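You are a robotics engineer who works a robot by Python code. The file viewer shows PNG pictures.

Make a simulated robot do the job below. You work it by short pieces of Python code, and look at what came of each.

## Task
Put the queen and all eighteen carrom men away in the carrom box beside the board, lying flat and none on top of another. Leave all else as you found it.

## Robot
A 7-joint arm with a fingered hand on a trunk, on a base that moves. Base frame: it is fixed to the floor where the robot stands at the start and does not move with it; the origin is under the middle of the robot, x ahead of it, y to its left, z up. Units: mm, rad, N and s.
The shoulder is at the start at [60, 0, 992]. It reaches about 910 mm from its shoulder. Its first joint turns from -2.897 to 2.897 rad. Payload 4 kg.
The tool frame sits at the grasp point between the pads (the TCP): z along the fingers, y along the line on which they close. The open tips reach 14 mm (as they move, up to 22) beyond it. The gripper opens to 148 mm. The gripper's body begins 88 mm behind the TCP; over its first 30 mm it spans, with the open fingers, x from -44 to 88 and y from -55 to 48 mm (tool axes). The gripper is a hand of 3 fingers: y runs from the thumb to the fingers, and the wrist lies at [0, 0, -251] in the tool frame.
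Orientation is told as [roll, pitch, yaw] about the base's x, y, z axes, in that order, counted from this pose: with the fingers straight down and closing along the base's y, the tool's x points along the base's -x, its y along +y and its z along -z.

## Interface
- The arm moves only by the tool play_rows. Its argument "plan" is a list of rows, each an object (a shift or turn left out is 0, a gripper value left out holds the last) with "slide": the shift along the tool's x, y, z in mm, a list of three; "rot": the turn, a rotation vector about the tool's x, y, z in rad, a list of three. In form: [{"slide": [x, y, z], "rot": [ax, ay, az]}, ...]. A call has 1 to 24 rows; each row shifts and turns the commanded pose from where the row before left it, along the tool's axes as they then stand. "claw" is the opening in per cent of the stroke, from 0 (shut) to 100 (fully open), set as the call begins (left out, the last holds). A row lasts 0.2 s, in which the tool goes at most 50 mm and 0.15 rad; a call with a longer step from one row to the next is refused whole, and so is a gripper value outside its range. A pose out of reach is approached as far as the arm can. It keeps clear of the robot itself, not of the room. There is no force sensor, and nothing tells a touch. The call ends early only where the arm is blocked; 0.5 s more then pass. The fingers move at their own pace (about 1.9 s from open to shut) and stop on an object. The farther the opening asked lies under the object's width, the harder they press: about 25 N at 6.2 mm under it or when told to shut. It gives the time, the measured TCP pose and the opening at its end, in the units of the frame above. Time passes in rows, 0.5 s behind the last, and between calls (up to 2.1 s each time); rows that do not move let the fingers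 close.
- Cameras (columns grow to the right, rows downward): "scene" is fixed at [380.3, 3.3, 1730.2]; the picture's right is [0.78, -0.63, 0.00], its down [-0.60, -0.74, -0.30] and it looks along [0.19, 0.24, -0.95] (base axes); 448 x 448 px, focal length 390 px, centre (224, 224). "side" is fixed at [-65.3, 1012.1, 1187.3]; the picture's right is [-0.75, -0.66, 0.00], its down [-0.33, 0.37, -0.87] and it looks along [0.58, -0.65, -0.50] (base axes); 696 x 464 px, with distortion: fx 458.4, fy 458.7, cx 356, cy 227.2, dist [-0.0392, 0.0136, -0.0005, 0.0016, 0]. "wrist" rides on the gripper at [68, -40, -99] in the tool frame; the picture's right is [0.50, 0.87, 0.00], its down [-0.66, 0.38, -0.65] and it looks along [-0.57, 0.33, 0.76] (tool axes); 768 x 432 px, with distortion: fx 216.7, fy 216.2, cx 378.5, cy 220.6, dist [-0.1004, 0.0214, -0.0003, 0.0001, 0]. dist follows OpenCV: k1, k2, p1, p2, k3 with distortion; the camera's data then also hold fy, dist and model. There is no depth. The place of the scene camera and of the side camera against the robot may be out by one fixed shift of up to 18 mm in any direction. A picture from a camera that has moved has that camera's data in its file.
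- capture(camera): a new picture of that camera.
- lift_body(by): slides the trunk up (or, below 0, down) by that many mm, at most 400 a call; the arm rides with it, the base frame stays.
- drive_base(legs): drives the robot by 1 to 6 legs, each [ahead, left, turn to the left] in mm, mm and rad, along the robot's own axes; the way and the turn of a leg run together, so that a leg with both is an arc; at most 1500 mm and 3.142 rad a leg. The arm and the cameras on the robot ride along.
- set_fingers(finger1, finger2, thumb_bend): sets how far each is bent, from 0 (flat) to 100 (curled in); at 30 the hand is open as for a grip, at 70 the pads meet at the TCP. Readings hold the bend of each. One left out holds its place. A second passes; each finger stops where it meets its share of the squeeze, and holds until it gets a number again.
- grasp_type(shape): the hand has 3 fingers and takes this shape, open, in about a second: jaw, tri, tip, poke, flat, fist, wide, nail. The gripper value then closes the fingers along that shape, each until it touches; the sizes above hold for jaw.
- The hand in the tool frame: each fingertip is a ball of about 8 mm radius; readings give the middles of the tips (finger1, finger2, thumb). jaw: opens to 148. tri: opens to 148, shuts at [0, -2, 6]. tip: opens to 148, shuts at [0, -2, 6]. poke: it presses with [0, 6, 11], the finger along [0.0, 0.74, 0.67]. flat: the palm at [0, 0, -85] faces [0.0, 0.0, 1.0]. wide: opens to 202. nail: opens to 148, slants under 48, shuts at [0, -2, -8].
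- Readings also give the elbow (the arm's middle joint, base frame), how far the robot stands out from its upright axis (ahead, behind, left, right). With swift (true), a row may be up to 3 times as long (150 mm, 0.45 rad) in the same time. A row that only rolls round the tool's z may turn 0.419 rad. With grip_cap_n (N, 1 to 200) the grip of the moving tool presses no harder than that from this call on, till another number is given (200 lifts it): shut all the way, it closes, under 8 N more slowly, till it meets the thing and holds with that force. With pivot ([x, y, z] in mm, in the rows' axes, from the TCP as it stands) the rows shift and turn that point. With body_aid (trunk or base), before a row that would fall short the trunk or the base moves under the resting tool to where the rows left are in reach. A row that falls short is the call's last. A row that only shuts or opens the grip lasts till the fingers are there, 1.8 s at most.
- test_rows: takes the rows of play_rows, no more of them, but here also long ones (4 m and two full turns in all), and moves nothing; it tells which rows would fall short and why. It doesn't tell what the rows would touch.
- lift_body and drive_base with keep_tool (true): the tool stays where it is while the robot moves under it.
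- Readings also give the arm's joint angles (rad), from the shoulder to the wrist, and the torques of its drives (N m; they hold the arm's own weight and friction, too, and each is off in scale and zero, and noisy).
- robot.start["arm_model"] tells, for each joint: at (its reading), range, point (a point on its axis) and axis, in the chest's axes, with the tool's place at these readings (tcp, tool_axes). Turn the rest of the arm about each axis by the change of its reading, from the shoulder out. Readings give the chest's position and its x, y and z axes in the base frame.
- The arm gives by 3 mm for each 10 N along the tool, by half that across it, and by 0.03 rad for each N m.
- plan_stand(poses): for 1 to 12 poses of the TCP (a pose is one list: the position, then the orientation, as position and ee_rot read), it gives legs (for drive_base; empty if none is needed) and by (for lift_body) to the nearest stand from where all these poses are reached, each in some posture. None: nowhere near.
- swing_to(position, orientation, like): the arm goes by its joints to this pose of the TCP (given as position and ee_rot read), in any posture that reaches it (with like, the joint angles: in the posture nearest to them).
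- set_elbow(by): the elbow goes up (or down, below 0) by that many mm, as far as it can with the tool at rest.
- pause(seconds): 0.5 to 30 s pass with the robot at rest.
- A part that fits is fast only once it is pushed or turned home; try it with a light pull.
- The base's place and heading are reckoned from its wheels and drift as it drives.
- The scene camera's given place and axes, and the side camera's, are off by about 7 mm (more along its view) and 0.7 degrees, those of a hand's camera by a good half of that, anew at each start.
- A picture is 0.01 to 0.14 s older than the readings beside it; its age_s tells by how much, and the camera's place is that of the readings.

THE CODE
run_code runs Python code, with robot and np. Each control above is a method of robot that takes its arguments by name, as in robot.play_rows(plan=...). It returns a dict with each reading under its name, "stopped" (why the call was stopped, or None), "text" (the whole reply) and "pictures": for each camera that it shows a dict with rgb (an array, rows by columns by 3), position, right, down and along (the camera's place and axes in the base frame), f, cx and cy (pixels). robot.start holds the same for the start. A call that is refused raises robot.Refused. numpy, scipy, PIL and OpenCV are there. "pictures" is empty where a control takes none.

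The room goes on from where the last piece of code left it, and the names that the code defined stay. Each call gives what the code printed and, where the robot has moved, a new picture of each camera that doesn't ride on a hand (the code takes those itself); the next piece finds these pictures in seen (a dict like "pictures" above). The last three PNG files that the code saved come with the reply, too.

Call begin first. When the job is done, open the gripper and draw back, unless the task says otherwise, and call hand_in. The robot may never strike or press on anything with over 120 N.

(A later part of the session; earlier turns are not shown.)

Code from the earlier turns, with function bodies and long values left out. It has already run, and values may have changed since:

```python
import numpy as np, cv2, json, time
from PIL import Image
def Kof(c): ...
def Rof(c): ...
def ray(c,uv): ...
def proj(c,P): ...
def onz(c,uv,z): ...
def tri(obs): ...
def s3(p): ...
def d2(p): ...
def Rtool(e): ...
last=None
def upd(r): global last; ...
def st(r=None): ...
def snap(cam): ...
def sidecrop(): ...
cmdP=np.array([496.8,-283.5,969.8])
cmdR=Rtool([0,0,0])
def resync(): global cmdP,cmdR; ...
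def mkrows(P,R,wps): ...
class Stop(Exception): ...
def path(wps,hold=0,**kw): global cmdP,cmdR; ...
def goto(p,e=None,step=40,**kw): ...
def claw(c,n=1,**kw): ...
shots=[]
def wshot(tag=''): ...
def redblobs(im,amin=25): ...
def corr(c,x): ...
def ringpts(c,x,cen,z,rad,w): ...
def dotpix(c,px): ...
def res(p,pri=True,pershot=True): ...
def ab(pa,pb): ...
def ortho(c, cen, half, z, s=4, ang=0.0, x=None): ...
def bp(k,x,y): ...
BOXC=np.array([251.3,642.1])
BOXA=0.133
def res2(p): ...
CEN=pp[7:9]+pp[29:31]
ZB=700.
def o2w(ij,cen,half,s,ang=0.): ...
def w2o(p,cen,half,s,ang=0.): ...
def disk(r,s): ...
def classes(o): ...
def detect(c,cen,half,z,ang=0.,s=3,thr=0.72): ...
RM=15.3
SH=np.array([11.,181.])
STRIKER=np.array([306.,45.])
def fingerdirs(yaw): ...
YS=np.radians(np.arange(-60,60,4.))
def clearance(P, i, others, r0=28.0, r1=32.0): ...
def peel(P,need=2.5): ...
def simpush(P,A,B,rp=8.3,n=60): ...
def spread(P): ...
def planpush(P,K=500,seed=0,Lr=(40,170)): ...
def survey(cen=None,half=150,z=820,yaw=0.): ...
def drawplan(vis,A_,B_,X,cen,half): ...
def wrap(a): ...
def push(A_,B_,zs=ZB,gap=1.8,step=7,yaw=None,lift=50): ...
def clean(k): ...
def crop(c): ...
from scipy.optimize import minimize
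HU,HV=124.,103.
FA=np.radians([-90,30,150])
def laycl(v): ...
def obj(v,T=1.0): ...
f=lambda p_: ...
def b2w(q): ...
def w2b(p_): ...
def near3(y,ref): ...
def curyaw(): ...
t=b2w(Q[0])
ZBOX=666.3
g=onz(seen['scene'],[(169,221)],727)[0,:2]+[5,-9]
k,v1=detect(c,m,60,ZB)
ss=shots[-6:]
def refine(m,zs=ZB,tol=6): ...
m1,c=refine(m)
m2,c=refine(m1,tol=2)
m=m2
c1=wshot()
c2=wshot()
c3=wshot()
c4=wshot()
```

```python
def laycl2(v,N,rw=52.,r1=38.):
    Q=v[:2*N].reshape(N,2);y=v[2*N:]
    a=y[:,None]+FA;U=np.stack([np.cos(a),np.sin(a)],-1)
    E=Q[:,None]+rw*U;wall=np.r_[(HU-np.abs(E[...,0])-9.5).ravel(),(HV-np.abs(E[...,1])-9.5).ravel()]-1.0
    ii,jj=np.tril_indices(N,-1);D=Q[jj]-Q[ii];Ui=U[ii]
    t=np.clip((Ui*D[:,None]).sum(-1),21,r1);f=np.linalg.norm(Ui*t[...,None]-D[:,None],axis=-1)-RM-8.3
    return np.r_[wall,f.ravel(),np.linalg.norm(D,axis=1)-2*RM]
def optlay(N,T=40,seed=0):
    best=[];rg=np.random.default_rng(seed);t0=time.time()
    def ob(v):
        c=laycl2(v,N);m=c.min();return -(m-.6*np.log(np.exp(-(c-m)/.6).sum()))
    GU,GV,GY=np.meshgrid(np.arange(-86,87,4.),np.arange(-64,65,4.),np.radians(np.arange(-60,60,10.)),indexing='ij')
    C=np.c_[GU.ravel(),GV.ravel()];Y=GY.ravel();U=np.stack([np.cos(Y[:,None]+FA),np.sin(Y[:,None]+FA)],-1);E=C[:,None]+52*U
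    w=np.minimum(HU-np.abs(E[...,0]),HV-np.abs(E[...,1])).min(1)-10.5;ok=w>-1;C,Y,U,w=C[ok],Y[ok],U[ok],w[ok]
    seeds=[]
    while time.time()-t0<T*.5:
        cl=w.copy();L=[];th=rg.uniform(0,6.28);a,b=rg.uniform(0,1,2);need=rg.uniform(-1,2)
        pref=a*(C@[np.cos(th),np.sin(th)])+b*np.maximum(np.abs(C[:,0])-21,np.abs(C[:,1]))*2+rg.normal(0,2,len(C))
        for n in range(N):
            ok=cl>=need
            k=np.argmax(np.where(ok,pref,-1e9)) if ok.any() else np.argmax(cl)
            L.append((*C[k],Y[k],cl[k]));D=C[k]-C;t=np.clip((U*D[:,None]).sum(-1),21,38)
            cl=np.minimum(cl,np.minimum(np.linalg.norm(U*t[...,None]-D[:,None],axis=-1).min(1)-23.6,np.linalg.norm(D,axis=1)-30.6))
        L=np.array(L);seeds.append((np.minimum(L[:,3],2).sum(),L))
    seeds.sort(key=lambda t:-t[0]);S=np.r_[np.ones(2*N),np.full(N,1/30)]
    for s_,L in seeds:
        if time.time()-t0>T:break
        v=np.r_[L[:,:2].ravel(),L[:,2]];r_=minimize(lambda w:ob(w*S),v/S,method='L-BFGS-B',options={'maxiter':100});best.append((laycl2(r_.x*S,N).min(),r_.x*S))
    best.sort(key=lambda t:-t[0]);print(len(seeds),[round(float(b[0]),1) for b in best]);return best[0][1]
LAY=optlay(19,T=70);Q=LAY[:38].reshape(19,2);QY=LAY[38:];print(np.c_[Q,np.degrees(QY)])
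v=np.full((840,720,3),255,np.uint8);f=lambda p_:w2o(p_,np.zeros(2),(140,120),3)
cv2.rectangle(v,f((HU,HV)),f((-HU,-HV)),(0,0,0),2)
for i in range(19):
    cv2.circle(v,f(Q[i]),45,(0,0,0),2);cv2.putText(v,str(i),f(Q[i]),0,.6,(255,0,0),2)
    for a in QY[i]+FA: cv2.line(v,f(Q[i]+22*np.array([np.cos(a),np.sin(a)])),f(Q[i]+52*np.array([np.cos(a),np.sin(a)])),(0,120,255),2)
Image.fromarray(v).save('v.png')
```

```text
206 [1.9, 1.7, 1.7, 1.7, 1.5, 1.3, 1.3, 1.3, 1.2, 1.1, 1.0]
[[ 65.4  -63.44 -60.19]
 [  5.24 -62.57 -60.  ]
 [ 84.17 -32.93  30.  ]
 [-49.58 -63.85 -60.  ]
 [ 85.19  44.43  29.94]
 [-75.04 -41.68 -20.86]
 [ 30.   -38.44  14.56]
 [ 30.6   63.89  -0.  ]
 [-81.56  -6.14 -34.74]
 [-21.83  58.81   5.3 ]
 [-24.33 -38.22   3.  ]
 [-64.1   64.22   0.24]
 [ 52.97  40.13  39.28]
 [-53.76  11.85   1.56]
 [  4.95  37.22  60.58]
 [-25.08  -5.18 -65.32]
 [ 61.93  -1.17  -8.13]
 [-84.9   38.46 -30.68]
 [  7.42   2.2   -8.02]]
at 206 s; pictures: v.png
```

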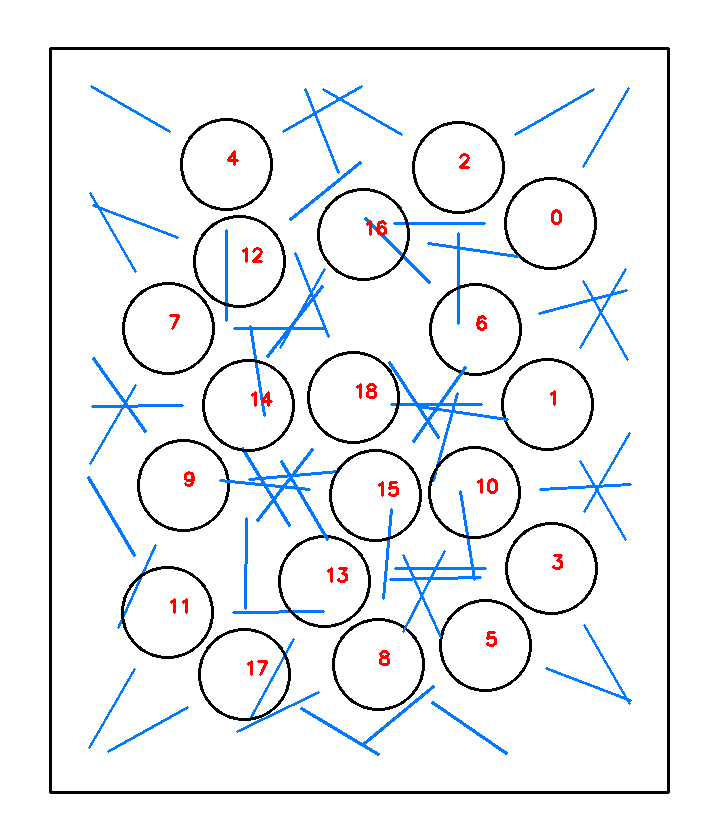

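```python
GU,GV,GY=np.meshgrid(np.arange(-86,87,2.),np.arange(-64,65,2.),np.radians(np.arange(-60,60,5.)),indexing='ij')
_C=np.c_[GU.ravel(),GV.ravel()];_Y=GY.ravel();_U=np.stack([np.cos(_Y[:,None]+FA),np.sin(_Y[:,None]+FA)],-1);_E=_C[:,None]+52*_U
_w=np.minimum(HU-np.abs(_E[...,0]),HV-np.abs(_E[...,1])).min(1)-9.5;ok=_w>=5;_C,_Y,_U,_w=_C[ok],_Y[ok],_U[ok],_w[ok]
def slotcl(B):
    cl=_w.copy()
    for b_ in B:
        D=b_-_C;t=np.clip((_U*D[:,None]).sum(-1),21,39)
        cl=np.minimum(cl,np.minimum(np.linalg.norm(_U*t[...,None]-D[:,None],axis=-1).min(1)-23.6,np.linalg.norm(D,axis=1)-30.6))
    return cl
def slot(B,need=5):
    cl=slotcl(B);ok=cl>=need
    if not ok.any(): return None
    pref=2*np.maximum(np.abs(_C[:,0])-21,np.abs(_C[:,1]))+0.15*_C[:,0]+0.1*_C[:,1]+0.3*np.minimum(cl,8)
    k=np.argmax(np.where(ok,pref,-1e9));return _C[k],_Y[k],cl[k]
inbox=[]
ZC=752
def held(): return 22<last['finger_gap']<33
def place(q,yq):
    t=b2w(q);yb=near3(yq+BOXA,0.7)
    y0=curyaw();mid=np.array([380,400.])
    path([((*cmdP[:2],max(cmdP[2],716)),None,8),((*(cmdP[:2]*.5+mid*.5),735),y0*.75+yb*.25,30),((*mid,ZC),(y0+yb)/2,30)])
    c0=wshot('carry')
    if not held(): raise Stop('lost on the board')
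    path([((*t,ZC),yb,30),((*t,700),yb,18),((*t,676),yb,12)],hold=1)
    if not held(): raise Stop('lost on the way')
    err=np.array(last['position'])-cmdP
    goto((*t,ZBOX+0.7),yb,step=5,hold=1);zz=last['position'][2];c1=wshot('down')
    claw(26,2);g=last['finger_gap'];c2=wshot('open')
    path([((*t,680),yb,6),((*t,ZC),yb,25)])
    print('placed',q,'err',err,'z',zz,'gap',g)
    return c0,c1,c2
def boxsurvey():
    yaw=BOXA+1.047
    goto((*b2w((0,-8)),800),yaw)
    if last['shape']!='wide': upd(robot.grasp_type(shape='wide'))
    c=wshot('boxs');k,v=detect(c,BOXC,(135,115),ZBOX,ang=BOXA)
    k=[t for t in k if abs(w2b(t[1])[0])<HU-10 and abs(w2b(t[1])[1])<HV-10]
    return k,v,c
q,yq,cl=slot(inbox);print(q,yq,cl)
cs=place(q,yq)
k,v,c=boxsurvey();print([(a,w2b(b),round(s,2)) for a,b,s in k])
Image.fromarray(np.hstack([crop(x) for x in cs])).save('w.png');Image.fromarray(v).save('v.png')
```

```text
[64. 62.] 0.0 5.46667900320918
placed [64. 62.] err [-0.51  0.06 -0.3 ] z 668.3 gap 37.4
[('W', array([65.5, 61.5]), 0.95)]
at 218 s; pictures: scene, side, w.png, v.png
```

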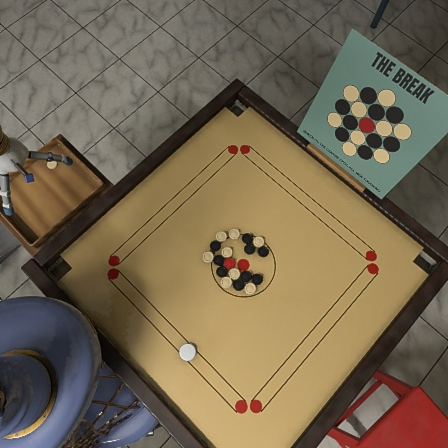

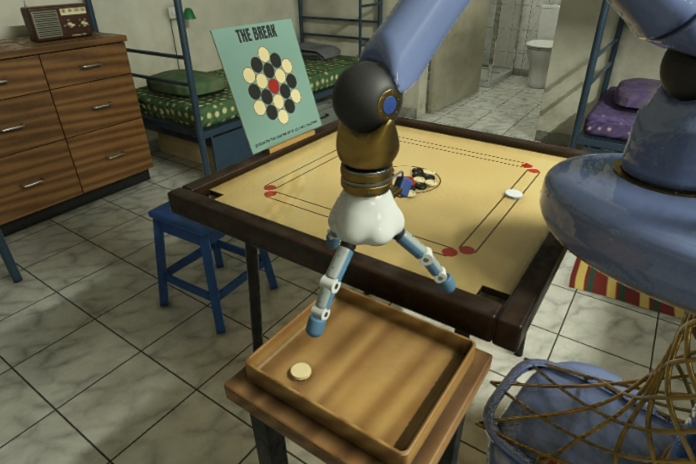

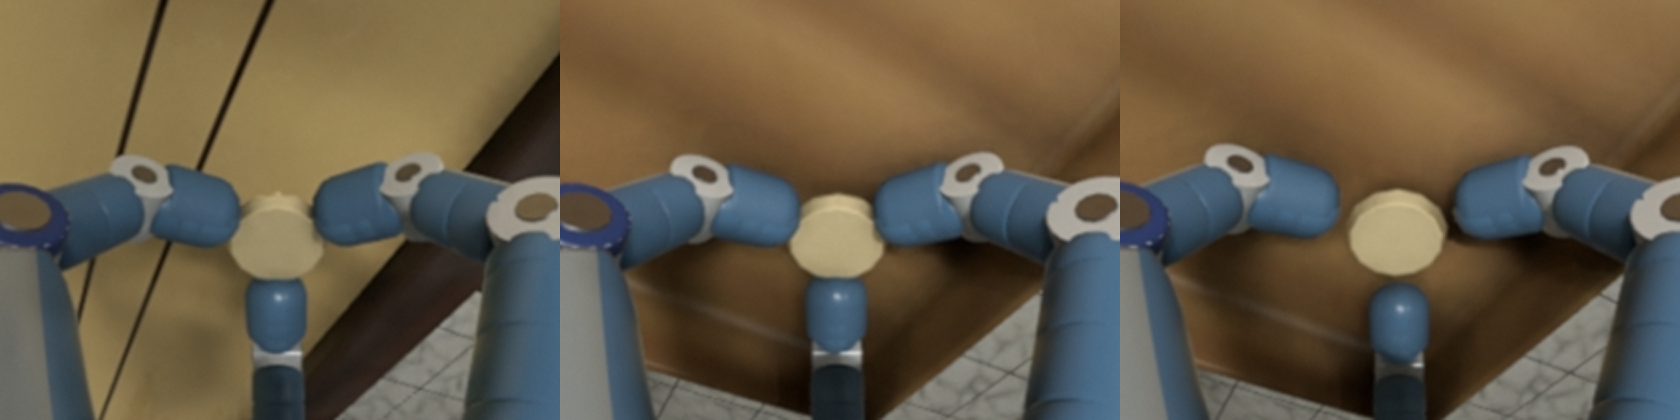

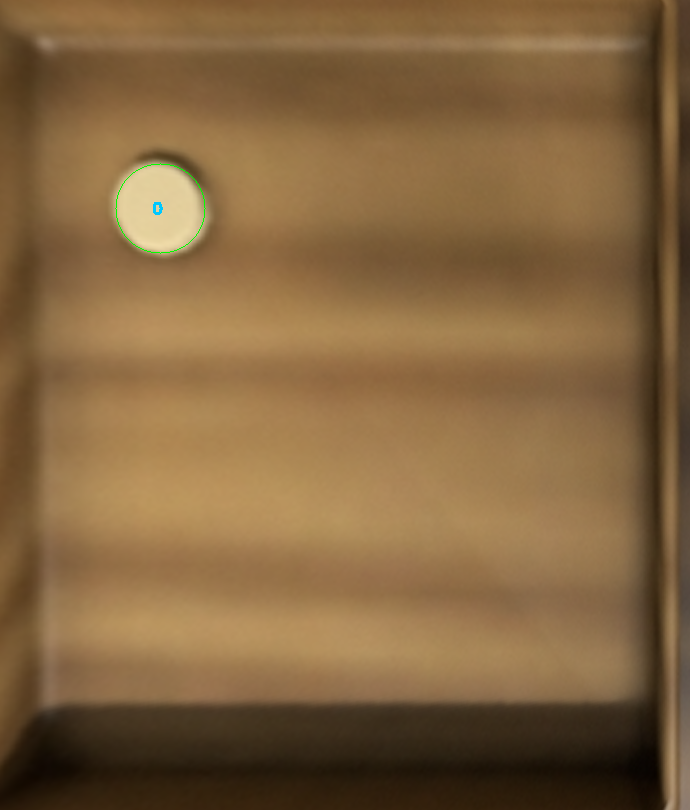

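```python
inbox=[w2b(t[1]) for t in k]
def clearance(P,i,others,r0=27.5,r1=41.):
    if len(others)==0: return 20.,0.
    D=P[others]-P[i];D=D[np.linalg.norm(D,axis=1)<85]
    if len(D)==0: return 20.,0.
    a=YS[:,None]+FA[None];U=np.stack([np.cos(a),np.sin(a)],-1)
    t=np.clip(U@D.T,r0,r1);d=np.linalg.norm(U[:,:,None,:]*t[...,None]-D[None,None],axis=-1).min((1,2))-RM-8.3
    j=np.argmax(np.minimum(d,10)-0.5*np.abs(YS));return d[j],YS[j]
def board(half=170):
    if cmdP[1]>480: path([((*cmdP[:2],max(cmdP[2],780)),None,30),((400,380,810),0.5,45)])
    k,vis,c=survey(half=half,z=830);k=clean(k)
    k=[t for t in k if t[2]>0.65]
    return k,np.array([t[1] for t in k]),vis
men,P,vis=board();print(len(P),peel(P),[round(clearance(P,i,[j for j in range(len(P)) if j!=i])[0],1) for i in range(len(P))])
A_,B_,X=planpush(P,K=900,Lr=(40,190));print(A_,B_,spread(P),spread(X),peel(X))
Image.fromarray(drawplan(vis,A_,B_,X,CEN,170)).save('v.png')
```

```text
18 [] [np.float64(-6.4), np.float64(-9.4), np.float64(-11.7), np.float64(-9.3), np.float64(-2.0), np.float64(-9.9), np.float64(-11.1), np.float64(-7.5), np.float64(-1.6), np.float64(-9.6), np.float64(-10.8), np.float64(-11.0), np.float64(-9.8), np.float64(-8.8), np.float64(-9.6), np.float64(-8.8), np.float64(-8.6), np.float64(-5.3)]
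[536.64  33.53] [509.08 194.39] 27.567800281744915 19.077032110431944 [1, 7, 11, 9, 2]
at 222 s; pictures: scene, side, v.png
```

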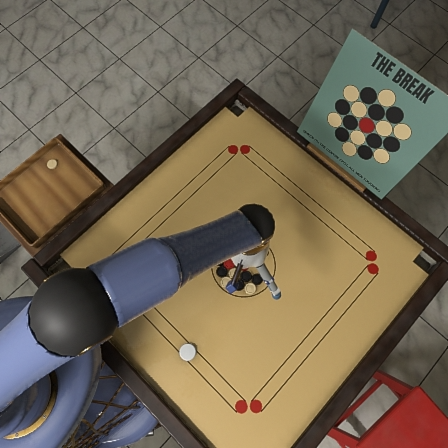

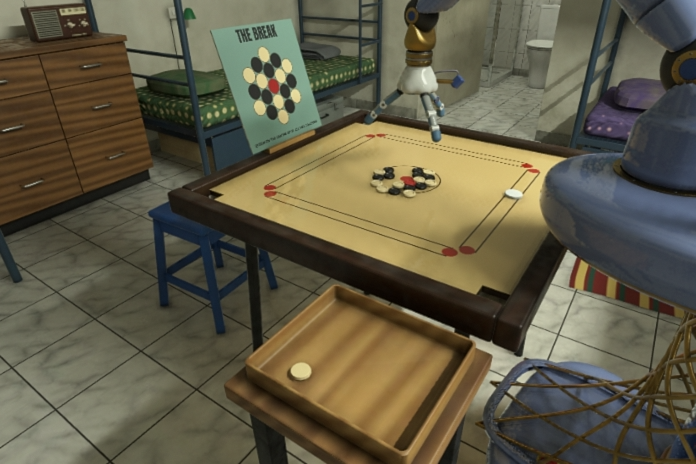

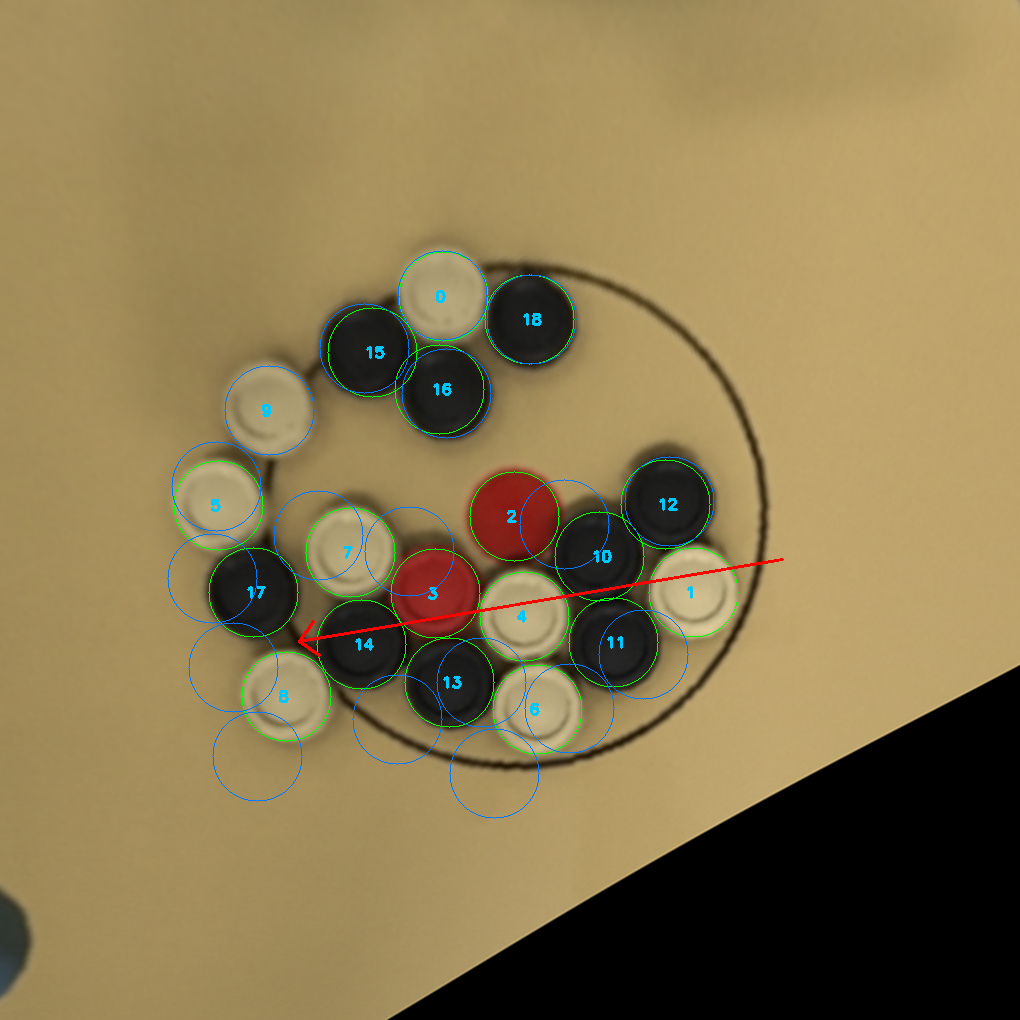

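```python
def relax(P):
    P=P.copy()
    for it in range(20):
        d=P[:,None]-P[None];L=np.linalg.norm(d,axis=-1)+np.eye(len(P))*1e3;P+=0.3*(d*(np.maximum(30.2-L,0)/L)[...,None]).sum(1)
    return P
_board=board
def board(half=170):
    k,P,vis=_board(half);return k,(relax(P) if len(P) else P),vis
push(A_,B_)
men,P,vis=board();print(len(P),peel(P),spread(P))
A_,B_,X=planpush(P,K=700,Lr=(40,190));print(A_,B_,spread(X),peel(X));v1=drawplan(vis,A_,B_,X,CEN,170)
if len(P)==18:
    push(A_,B_)
    men,P,vis=board();print(len(P),peel(P),spread(P))
Image.fromarray(np.hstack([v1,vis])).resize((1600,800)).save('v.png')
```

```text
tip [ 0.5 -0.1  4.9] z 714.6999999999999 yaw 0.16970207523892444
[1.88 1.18 1.7 ]
[ 1.65 -0.37  0.7 ] [0.5, -0.1, 4.9]
18 [7] 21.141700018943236
[522.34 153.43] [457.54 105.31] 17.04303785489332 [6, 7, 9, 12, 5, 1, 14, 16]
tip [-0.6 -1.2  5.1] z 714.9 yaw -0.9320576282253548
[1.95 0.17 1.4 ]
[ 2.75  0.19 -0.1 ] [-0.6, -1.2, 5.1]
18 [5, 6, 8, 11, 17, 2, 13, 14] 17.667652251381643
at 249 s; pictures: scene, side, v.png
```

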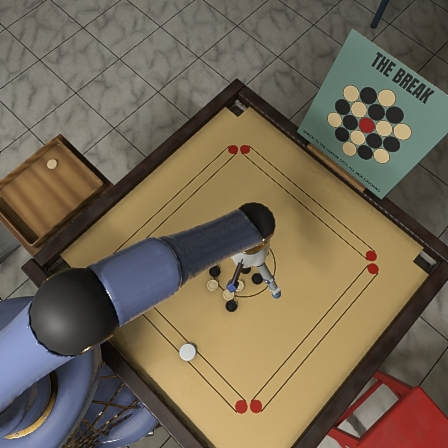

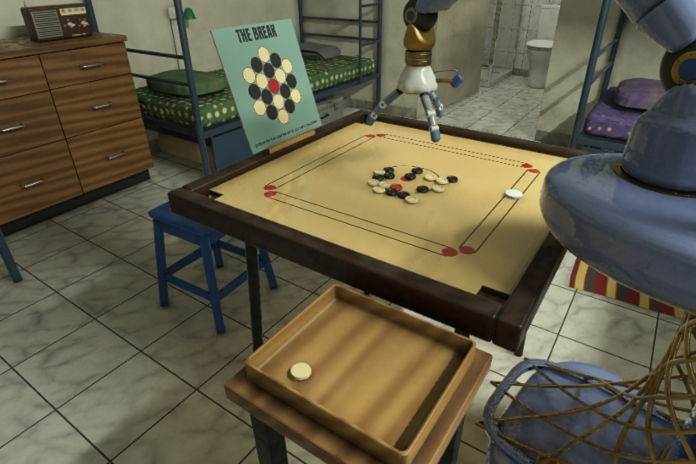

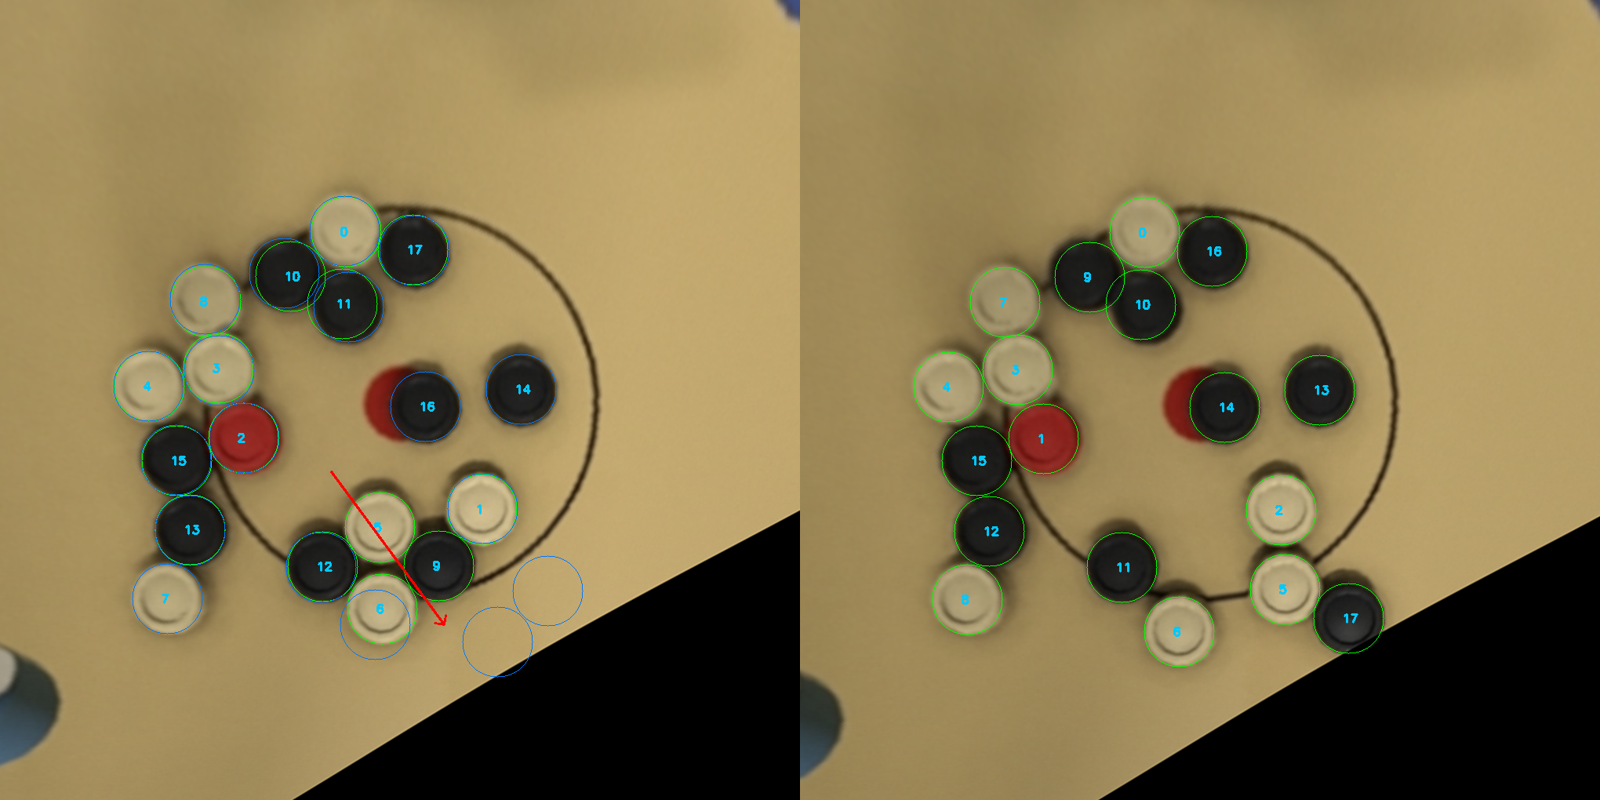

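```python
def survey(cen=None,half=150,z=820,yaw=0.):
    back=15 if cen is not None else 55
    cen=CEN if cen is None else cen
    v=np.array([np.cos(yaw+0.524),np.sin(yaw+0.524)])
    if cmdP[2]<750: goto((*cmdP[:2],760),None,step=20)
    goto((*(cen-v*back),z),yaw)
    if last['shape']!='wide': upd(robot.grasp_type(shape='wide'))
    c=wshot('survey');k,vis=detect(c,cen,half,ZB);return k,vis,c
def tcp_from_cam(c): return c['position']-cmdR@np.array([68,-39.6,-99.3])
def choose(P,need=2.5):
    o=[(*clearance(P,i,[j for j in range(len(P)) if j!=i]),i) for i in range(len(P)) if np.linalg.norm(P[i]-SH)<635]
    o.sort(key=lambda t:-t[0])
    return o[0] if o and o[0][0]>=need else None
def pick(m,yaw,zs=ZB):
    if last['shape']!='nail': upd(robot.grasp_type(shape='nail'))
    claw(28,1,grip_cap_n=200)
    goto((*m,zs+35),yaw,step=30,hold=1)
    if not 38<last['finger_gap']<44.5: st();raise Stop('gap')
    m1,c=refine(m,zs);t=cmdP[:2]+m1-tcp_from_cam(c)[:2]
    path([((*t,zs+12),yaw,15),((*t,zs-0.7),yaw,5)],hold=1);dz=last['position'][2]-zs;c1=wshot('pre')
    if dz>3: st();goto((*t,zs+35),yaw,step=8);raise Stop('high')
    claw(0,1,grip_cap_n=5);claw(0,3);g=last['finger_gap']
    goto((*t,zs+14),yaw,step=7,hold=1);c2=wshot('lift')
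    print('picked',m,'corr',t-m,'dz',round(dz,1),'gap',g,last['finger_gap'])
    if not held(): raise Stop('not held')
    return c1,c2
def small(c): return cv2.resize(c['rgb'][130:270,290:470],None,fx=2,fy=2,interpolation=cv2.INTER_CUBIC)
def cycle(n):
    global men,P,vis,inbox,bv
    rows=[]
    try:
        for it in range(n):
            s=slot(inbox)
            if s is None: print('no slot');break
            men,P,vis=board();print('board',len(P),'box',len(inbox))
            if len(P)+len(inbox)!=19: print('count off');break
            if len(P)==0:break
            ch=choose(P)
            if ch is None: print('none free');break
            print(men[ch[2]][0],'clear',round(ch[0],1))
            cs=pick(P[ch[2]],ch[1]);cs+=place(s[0],s[1]);rows.append(np.hstack([small(c) for c in cs]))
            k,bv,c=boxsurvey();new=[w2b(t[1]) for t in k]
            exp=inbox+[s[0]];dev=[round(float(min(np.linalg.norm(e-x) for x in new)),1) for e in exp];print('dev',dev)
            inbox=new
            if len(new)!=len(exp) or max(dev)>8: print('box differs');break
    finally:
        if rows: Image.fromarray(np.vstack(rows)).save('w.png')
        Image.fromarray(np.hstack([cv2.resize(vis,(810,810)),bv])).save('v.png')
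bv=v
cycle(2)
```

```text
board 18 box 1
W clear 8.9
picked [455.49 131.41] corr [-2.97 -1.69] dz 0.1 gap 27.3 27.2
placed [82. 28.] err [ 1.34 -0.73  1.8 ] z 666.9 gap 37.6
dev [0.3, 2.9]
board 17 box 2
B clear 8.4
picked [483.49 156.74] corr [-3.67 -1.34] dz 0.9 gap 27.0 27.2
placed [10. 62.] err [-0.19 -1.68 -0.6 ] z 669.7 gap 36.9
dev [1.1, 1.1, 2.5]
at 298 s; pictures: scene, side, w.png, v.png
```

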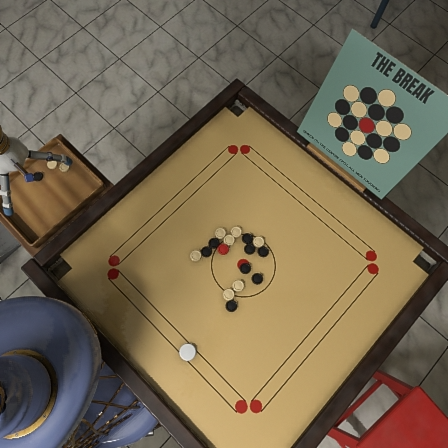

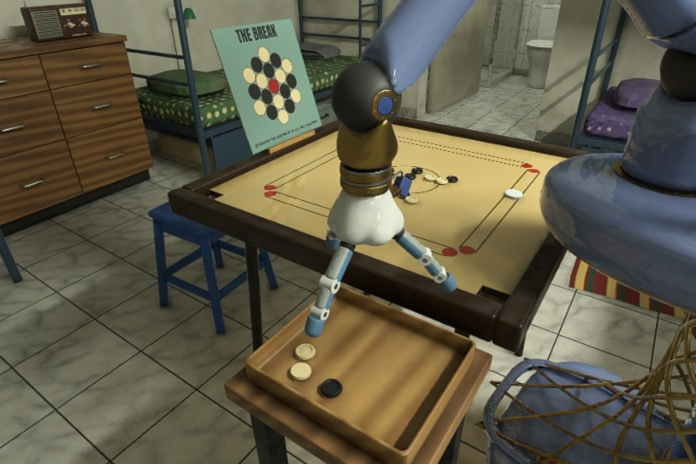

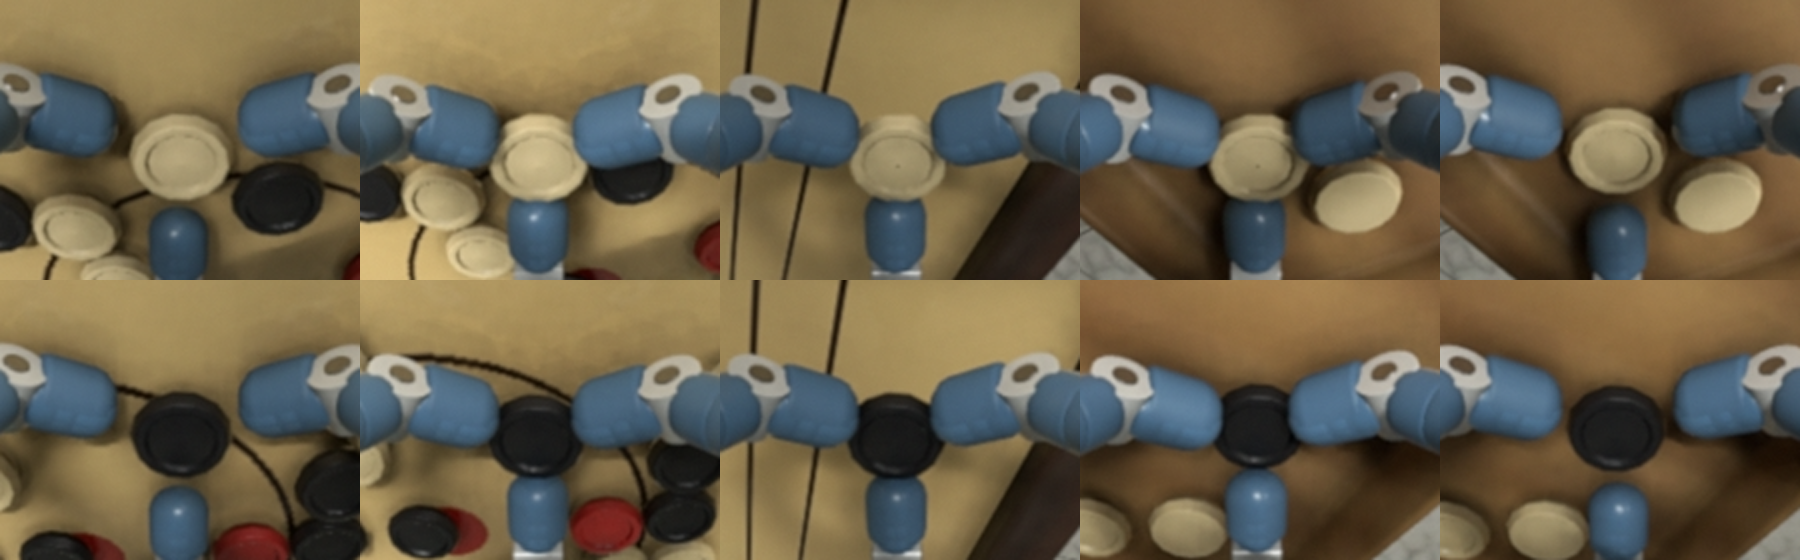

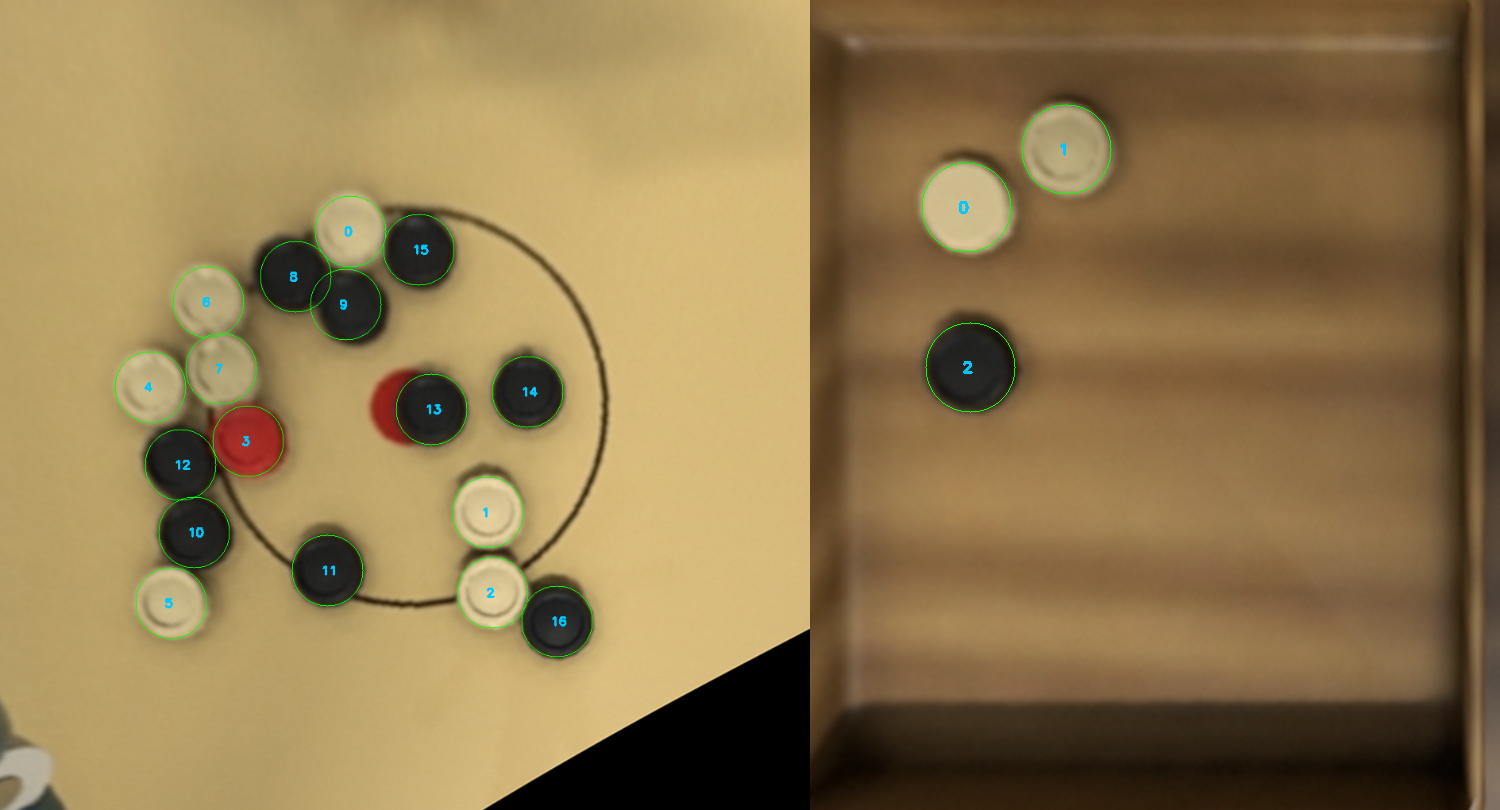

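```python
cycle(3)
```

```text
board 16 box 3
W clear 5.3
picked [469.49 222.74] corr [-3.49 -3.3 ] dz 0.5 gap 27.3 26.6
Traceback (most recent call last):
  File "code36", line 1, in <module>
    cycle(3)
    ~~~~~^^^
  File "code35", line 42, in cycle
    cs=pick(P[ch[2]],ch[1]);cs+=place(s[0],s[1]);rows.append(np.hstack([small(c) for c in cs]))
                                ~~~~~^^^^^^^^^^^
  File "code32", line 24, in place
    if not held(): raise Stop('lost on the board')
                   ^^^^^^^^^^^^^^^^^^^^^^^^^^^^^^^
Stop: lost on the board
at 315 s; pictures: scene, side, v.png
```

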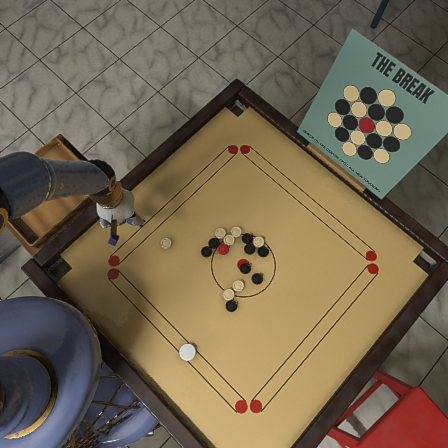

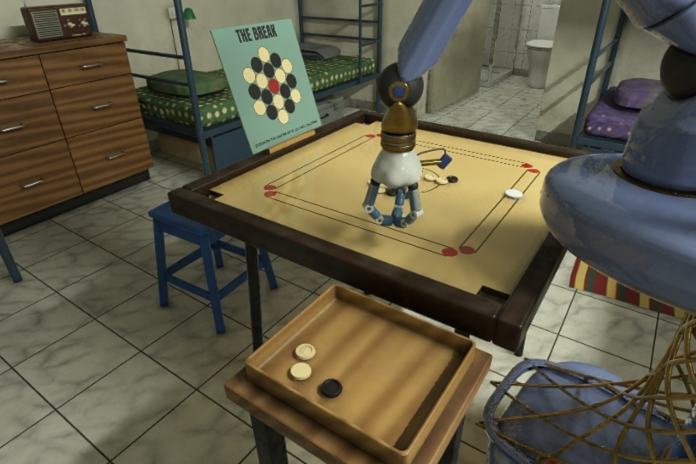

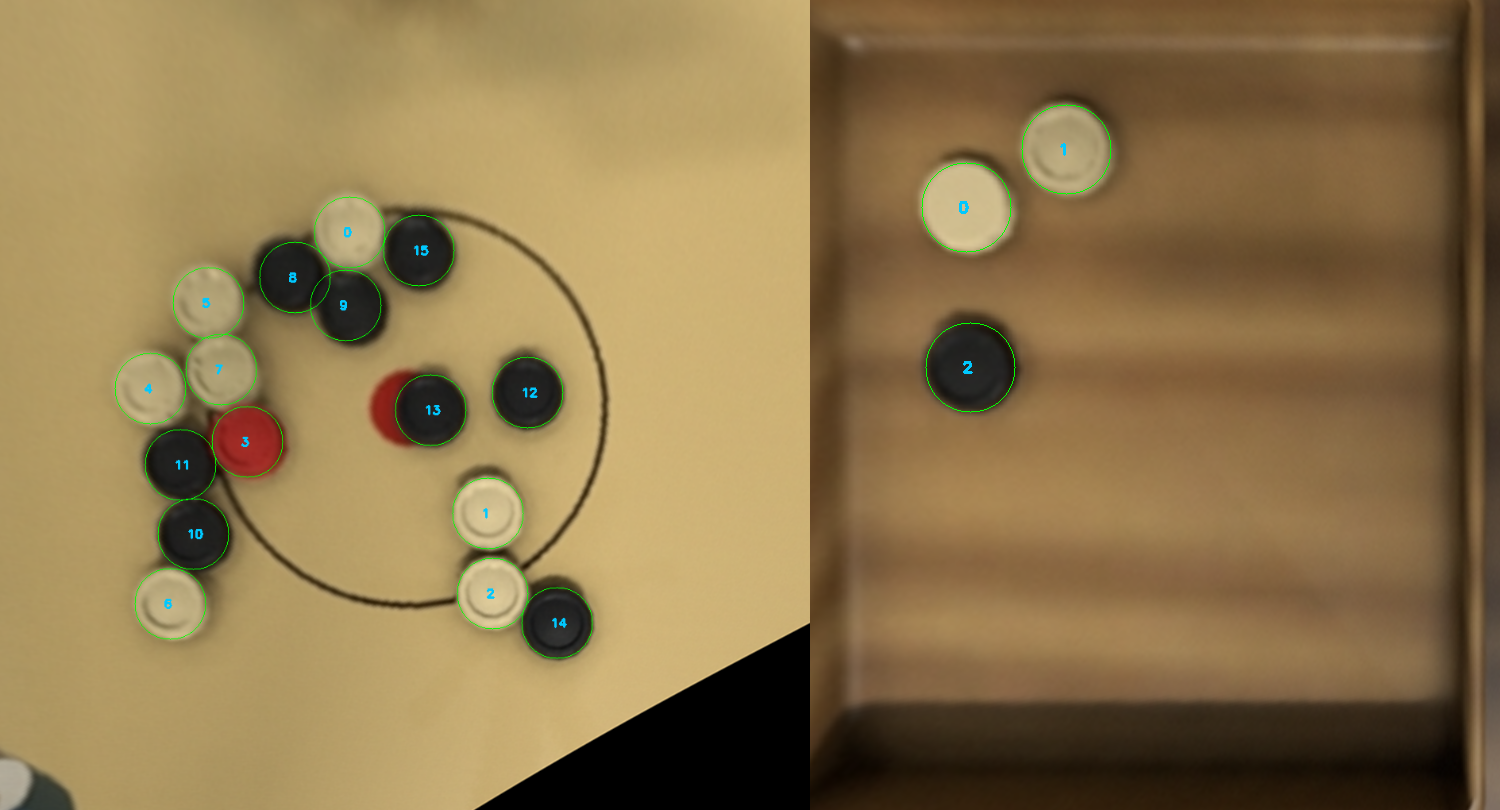

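```python
def big(c): return cv2.resize(c['rgb'][160:260,320:440],None,fx=4,fy=4,interpolation=cv2.INTER_CUBIC)
pre=[s for s in shots if s['tag']=='pre'];lf=[s for s in shots if s['tag']=='lift'];ca=[s for s in shots if s['tag']=='carry'][1:]
Image.fromarray(np.vstack([np.hstack([big(a),big(b),big(c)]) for a,b,c in zip(pre,lf,ca)])).save('w.png')
st()
```

```text
t 315.1 pos [379.7, 398.4, 752.2] rot [-0.005, -0.003, 0.434] gap 2.1 tips [[5.5, 4.0, -6.9], [-8.3, 4.0, -8.5], [0.1, -9.4, -7.5]] chestz 1051.2
at 315 s; pictures: w.png
```

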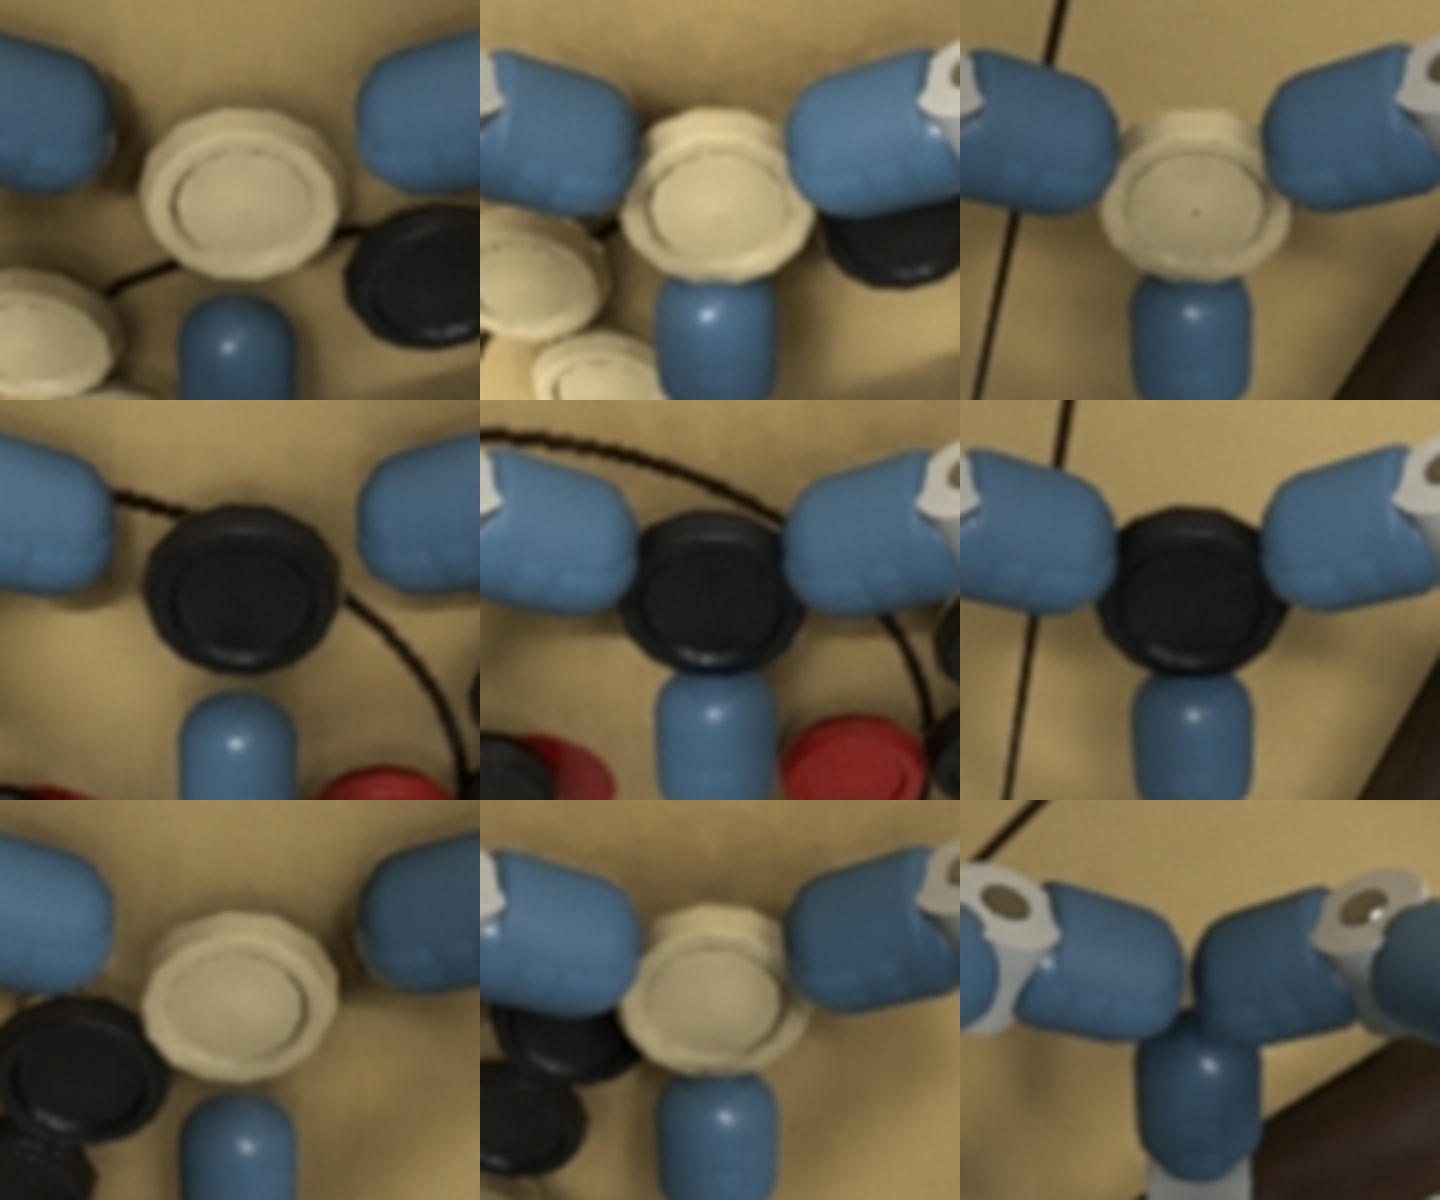

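```python
def gray(c): return cv2.resize(cv2.cvtColor(c['rgb'][170:250,340:420],cv2.COLOR_RGB2GRAY),None,fx=8,fy=8,interpolation=cv2.INTER_CUBIC).astype(np.float32)
TPL=gray(pre[0])[8*(210-14-170):8*(210+14-170),8*(380-19-340):8*(380+19-340)]
def track(c):
    r=cv2.matchTemplate(gray(c),TPL,cv2.TM_CCOEFF_NORMED);_,mx,_,l=cv2.minMaxLoc(r)
    return round(l[0]/8+340+19,2),round(l[1]/8+170+14,2),round(mx,2)
for a,b,c in zip(pre,lf,ca): print(track(a),track(b),track(c))
g=onz(seen['scene'],[(166,243)],727)[0,:2]+[1,-9]
claw(28,1,grip_cap_n=200);goto((*g,740),0.,hold=1);m,c=refine(g,tol=15)
def trial(dzc,cap,T=4):
    global m
    claw(28,1,grip_cap_n=200);goto((*m,730),0.,step=15,hold=1)
    m,c=refine(m,tol=12);t=cmdP[:2]+m-tcp_from_cam(c)[:2]
    path([((*t,712),0.,15),((*t,700+dzc),0.,5)],hold=1);out=[track(wshot())];z=last['position'][2]
    claw(0,1,grip_cap_n=cap)
    for j in range(6):
        claw(0,2)
        if last['finger_gap']<31:break
    claw(0,2);out.append(track(wshot()));gs=[last['finger_gap']];tz=np.array(last['fingertips'])[:,2]
    goto((*t,704),0.,step=4,hold=1);out.append(track(wshot()));gs.append(last['finger_gap'])
    for j in range(T):
        path([((*(t+[-50,30]),704),0.2,30),((*t,704),0.,30)]);out.append(track(wshot()));gs.append(last['finger_gap'])
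        if last['finger_gap']<20:break
    print('dz',dzc,'cap',cap,'z',z,'tipz',tz,'gaps',gs,'\n   v',[o[1] for o in out],'u',[o[0] for o in out])
    if last['finger_gap']>20: goto((*t,701),0.,step=4,hold=1)
    else: goto((*t,730),0.,step=10)
    claw(28,2,grip_cap_n=200)
for dzc,cap in ((-0.7,5),(-0.7,2),(-2.5,5),(-2.5,2)): trial(dzc,cap)
goto((*m,735),0.,step=10)
```

```text
(380.0, 210.0, 1.0) (378.62, 211.0, 0.69) (378.38, 210.88, 0.58)
(401.0, 184.0, 0.37) (401.0, 184.0, 0.34) (393.0, 184.0, 0.34)
(371.5, 215.75, 0.49) (370.0, 212.88, 0.52) (379.0, 184.5, 0.26)
dz -0.7 cap 5 z 700.2 tipz [-8.7 -9.4 -9. ] gaps [27.8, 27.8, 27.8, 27.7, 27.7, 27.7] 
   v [208.25, 212.75, 212.62, 212.62, 211.62, 212.25, 212.25] u [377.5, 379.0, 379.0, 379.0, 378.75, 378.5, 378.5]
dz -0.7 cap 2 z 699.2 tipz [-8.6 -7.7 -9. ] gaps [28.0, 28.0, 28.0, 28.2, 28.2, 28.2] 
   v [208.5, 209.88, 209.88, 209.75, 209.75, 209.75, 209.62] u [377.38, 377.62, 377.5, 377.5, 376.75, 376.75, 376.75]
dz -2.5 cap 5 z 699.2 tipz [-8.1 -8.9 -8.9] gaps [27.2, 27.4, 27.4, 27.8, 27.8, 27.8] 
   v [209.88, 211.5, 211.38, 212.0, 212.12, 212.12, 212.0] u [379.5, 377.88, 377.88, 378.12, 378.12, 378.12, 378.12]
dz -2.5 cap 2 z 700.8 tipz [-8.3 -7.9 -8. ] gaps [27.8, 27.8, 27.8, 27.8, 27.8, 27.8] 
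   v [210.25, 211.75, 211.62, 211.62, 211.62, 211.62, 211.75] u [378.75, 378.75, 378.75, 378.62, 378.62, 378.75, 378.62]
at 369 s; pictures: scene, side
```

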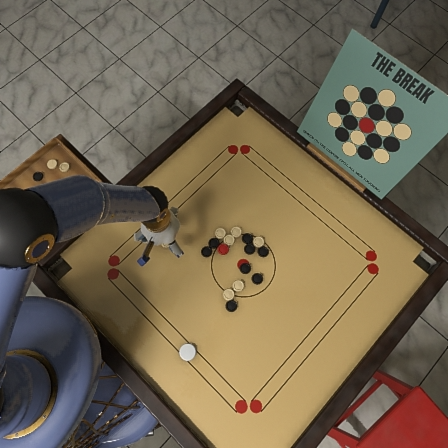

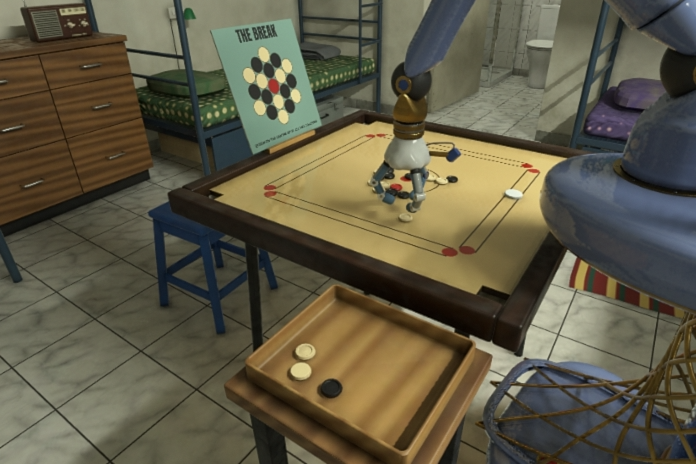

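```python
def creep(c1,c2):
    g1,g2=gray(c1),gray(c2);y0,x0=8*(196-170),8*(366-340);T=g1[y0:y0+8*34,x0:x0+8*26]
    r=cv2.matchTemplate(g2[y0-48:y0+8*34+48,x0-32:x0+8*26+32],T,cv2.TM_CCOEFF_NORMED);_,mx,_,l=cv2.minMaxLoc(r)
    return (l[1]-48)/8,round(mx,2)
def pick(m,yaw,zs=ZB):
    if last['shape']!='nail': upd(robot.grasp_type(shape='nail'))
    claw(28,1,grip_cap_n=200)
    goto((*m,zs+35),yaw,step=30,hold=1)
    if not 38<last['finger_gap']<44.5: st();raise Stop('gap')
    m1,c=refine(m,zs);t=cmdP[:2]+m1-tcp_from_cam(c)[:2]
    path([((*t,zs+12),yaw,15),((*t,zs-2.5),yaw,5)],hold=1);dz=last['position'][2]-zs;c1=wshot('pre')
    if dz>2.5: st();goto((*t,zs+35),yaw,step=8);raise Stop('high')
    claw(0,1,grip_cap_n=3)
    for j in range(6):
        claw(0,2)
        if last['finger_gap']<31:break
    claw(0,2);g=last['finger_gap'];cg=wshot('grip')
    goto((*t,zs+3),yaw,step=3,hold=1);c2=wshot('lift');upd(robot.pause(seconds=1));c3=wshot()
    cr=(creep(cg,c2),creep(c2,c3))
    print('picked',m,'corr',t-m,'dz',round(dz,1),'gap',g,last['finger_gap'],'creep',cr)
    if not held() or cr[1][0]<-0.3 or cr[0][0]<-1.5:
        goto((*t,zs+1),yaw,step=3);claw(28,2,grip_cap_n=200);goto((*t,zs+35),yaw,step=10);raise Stop('poor grip')
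    return c1,c3
def place(q,yq):
    t=b2w(q);yb=near3(yq+BOXA,0.7);mid=np.array([345,370.])
    path([((*cmdP[:2],714),None,6),((*mid,714),yb,28)],hold=1)
    if not held(): raise Stop('lost on the board')
    c0=wshot('carry');upd(robot.pause(seconds=1));cb=wshot();cr=creep(c0,cb)
    if not held() or cr[0]<-0.3:
        goto((*mid,701),yb,step=5,hold=1);claw(28,2,grip_cap_n=200);goto((*mid,740),yb,step=10);raise Stop(f'creeping {cr}')
    path([((335,385,745),yb,16),((*(t*.6+np.array([335,385])*.4),ZC-4),yb,35),((*t,742),yb,30),((*t,700),yb,18),((*t,677),yb,12)],hold=1)
    if not held(): raise Stop('lost on the way')
    err=np.array(last['position'])-cmdP
    goto((*t,ZBOX+0.7),yb,step=5,hold=1);zz=last['position'][2];c1=wshot('down')
    claw(26,2,grip_cap_n=200);g=last['finger_gap'];c2=wshot('open')
    path([((*t,680),yb,6),((*t,ZC),yb,25)])
    print('placed',q,'creep',cr,'err',err,'z',zz,'gap',g)
    return c0,c1,c2
def board(half=210):
    k,P,vis=_board(half);k=[t for t in k if np.linalg.norm(t[1]-STRIKER)>40];P=np.array([t[1] for t in k]);return k,(relax(P) if len(P) else P),vis
cycle(2)
```

```text
board 14 box 3
count off
at 372 s; pictures: scene, side, v.png
```

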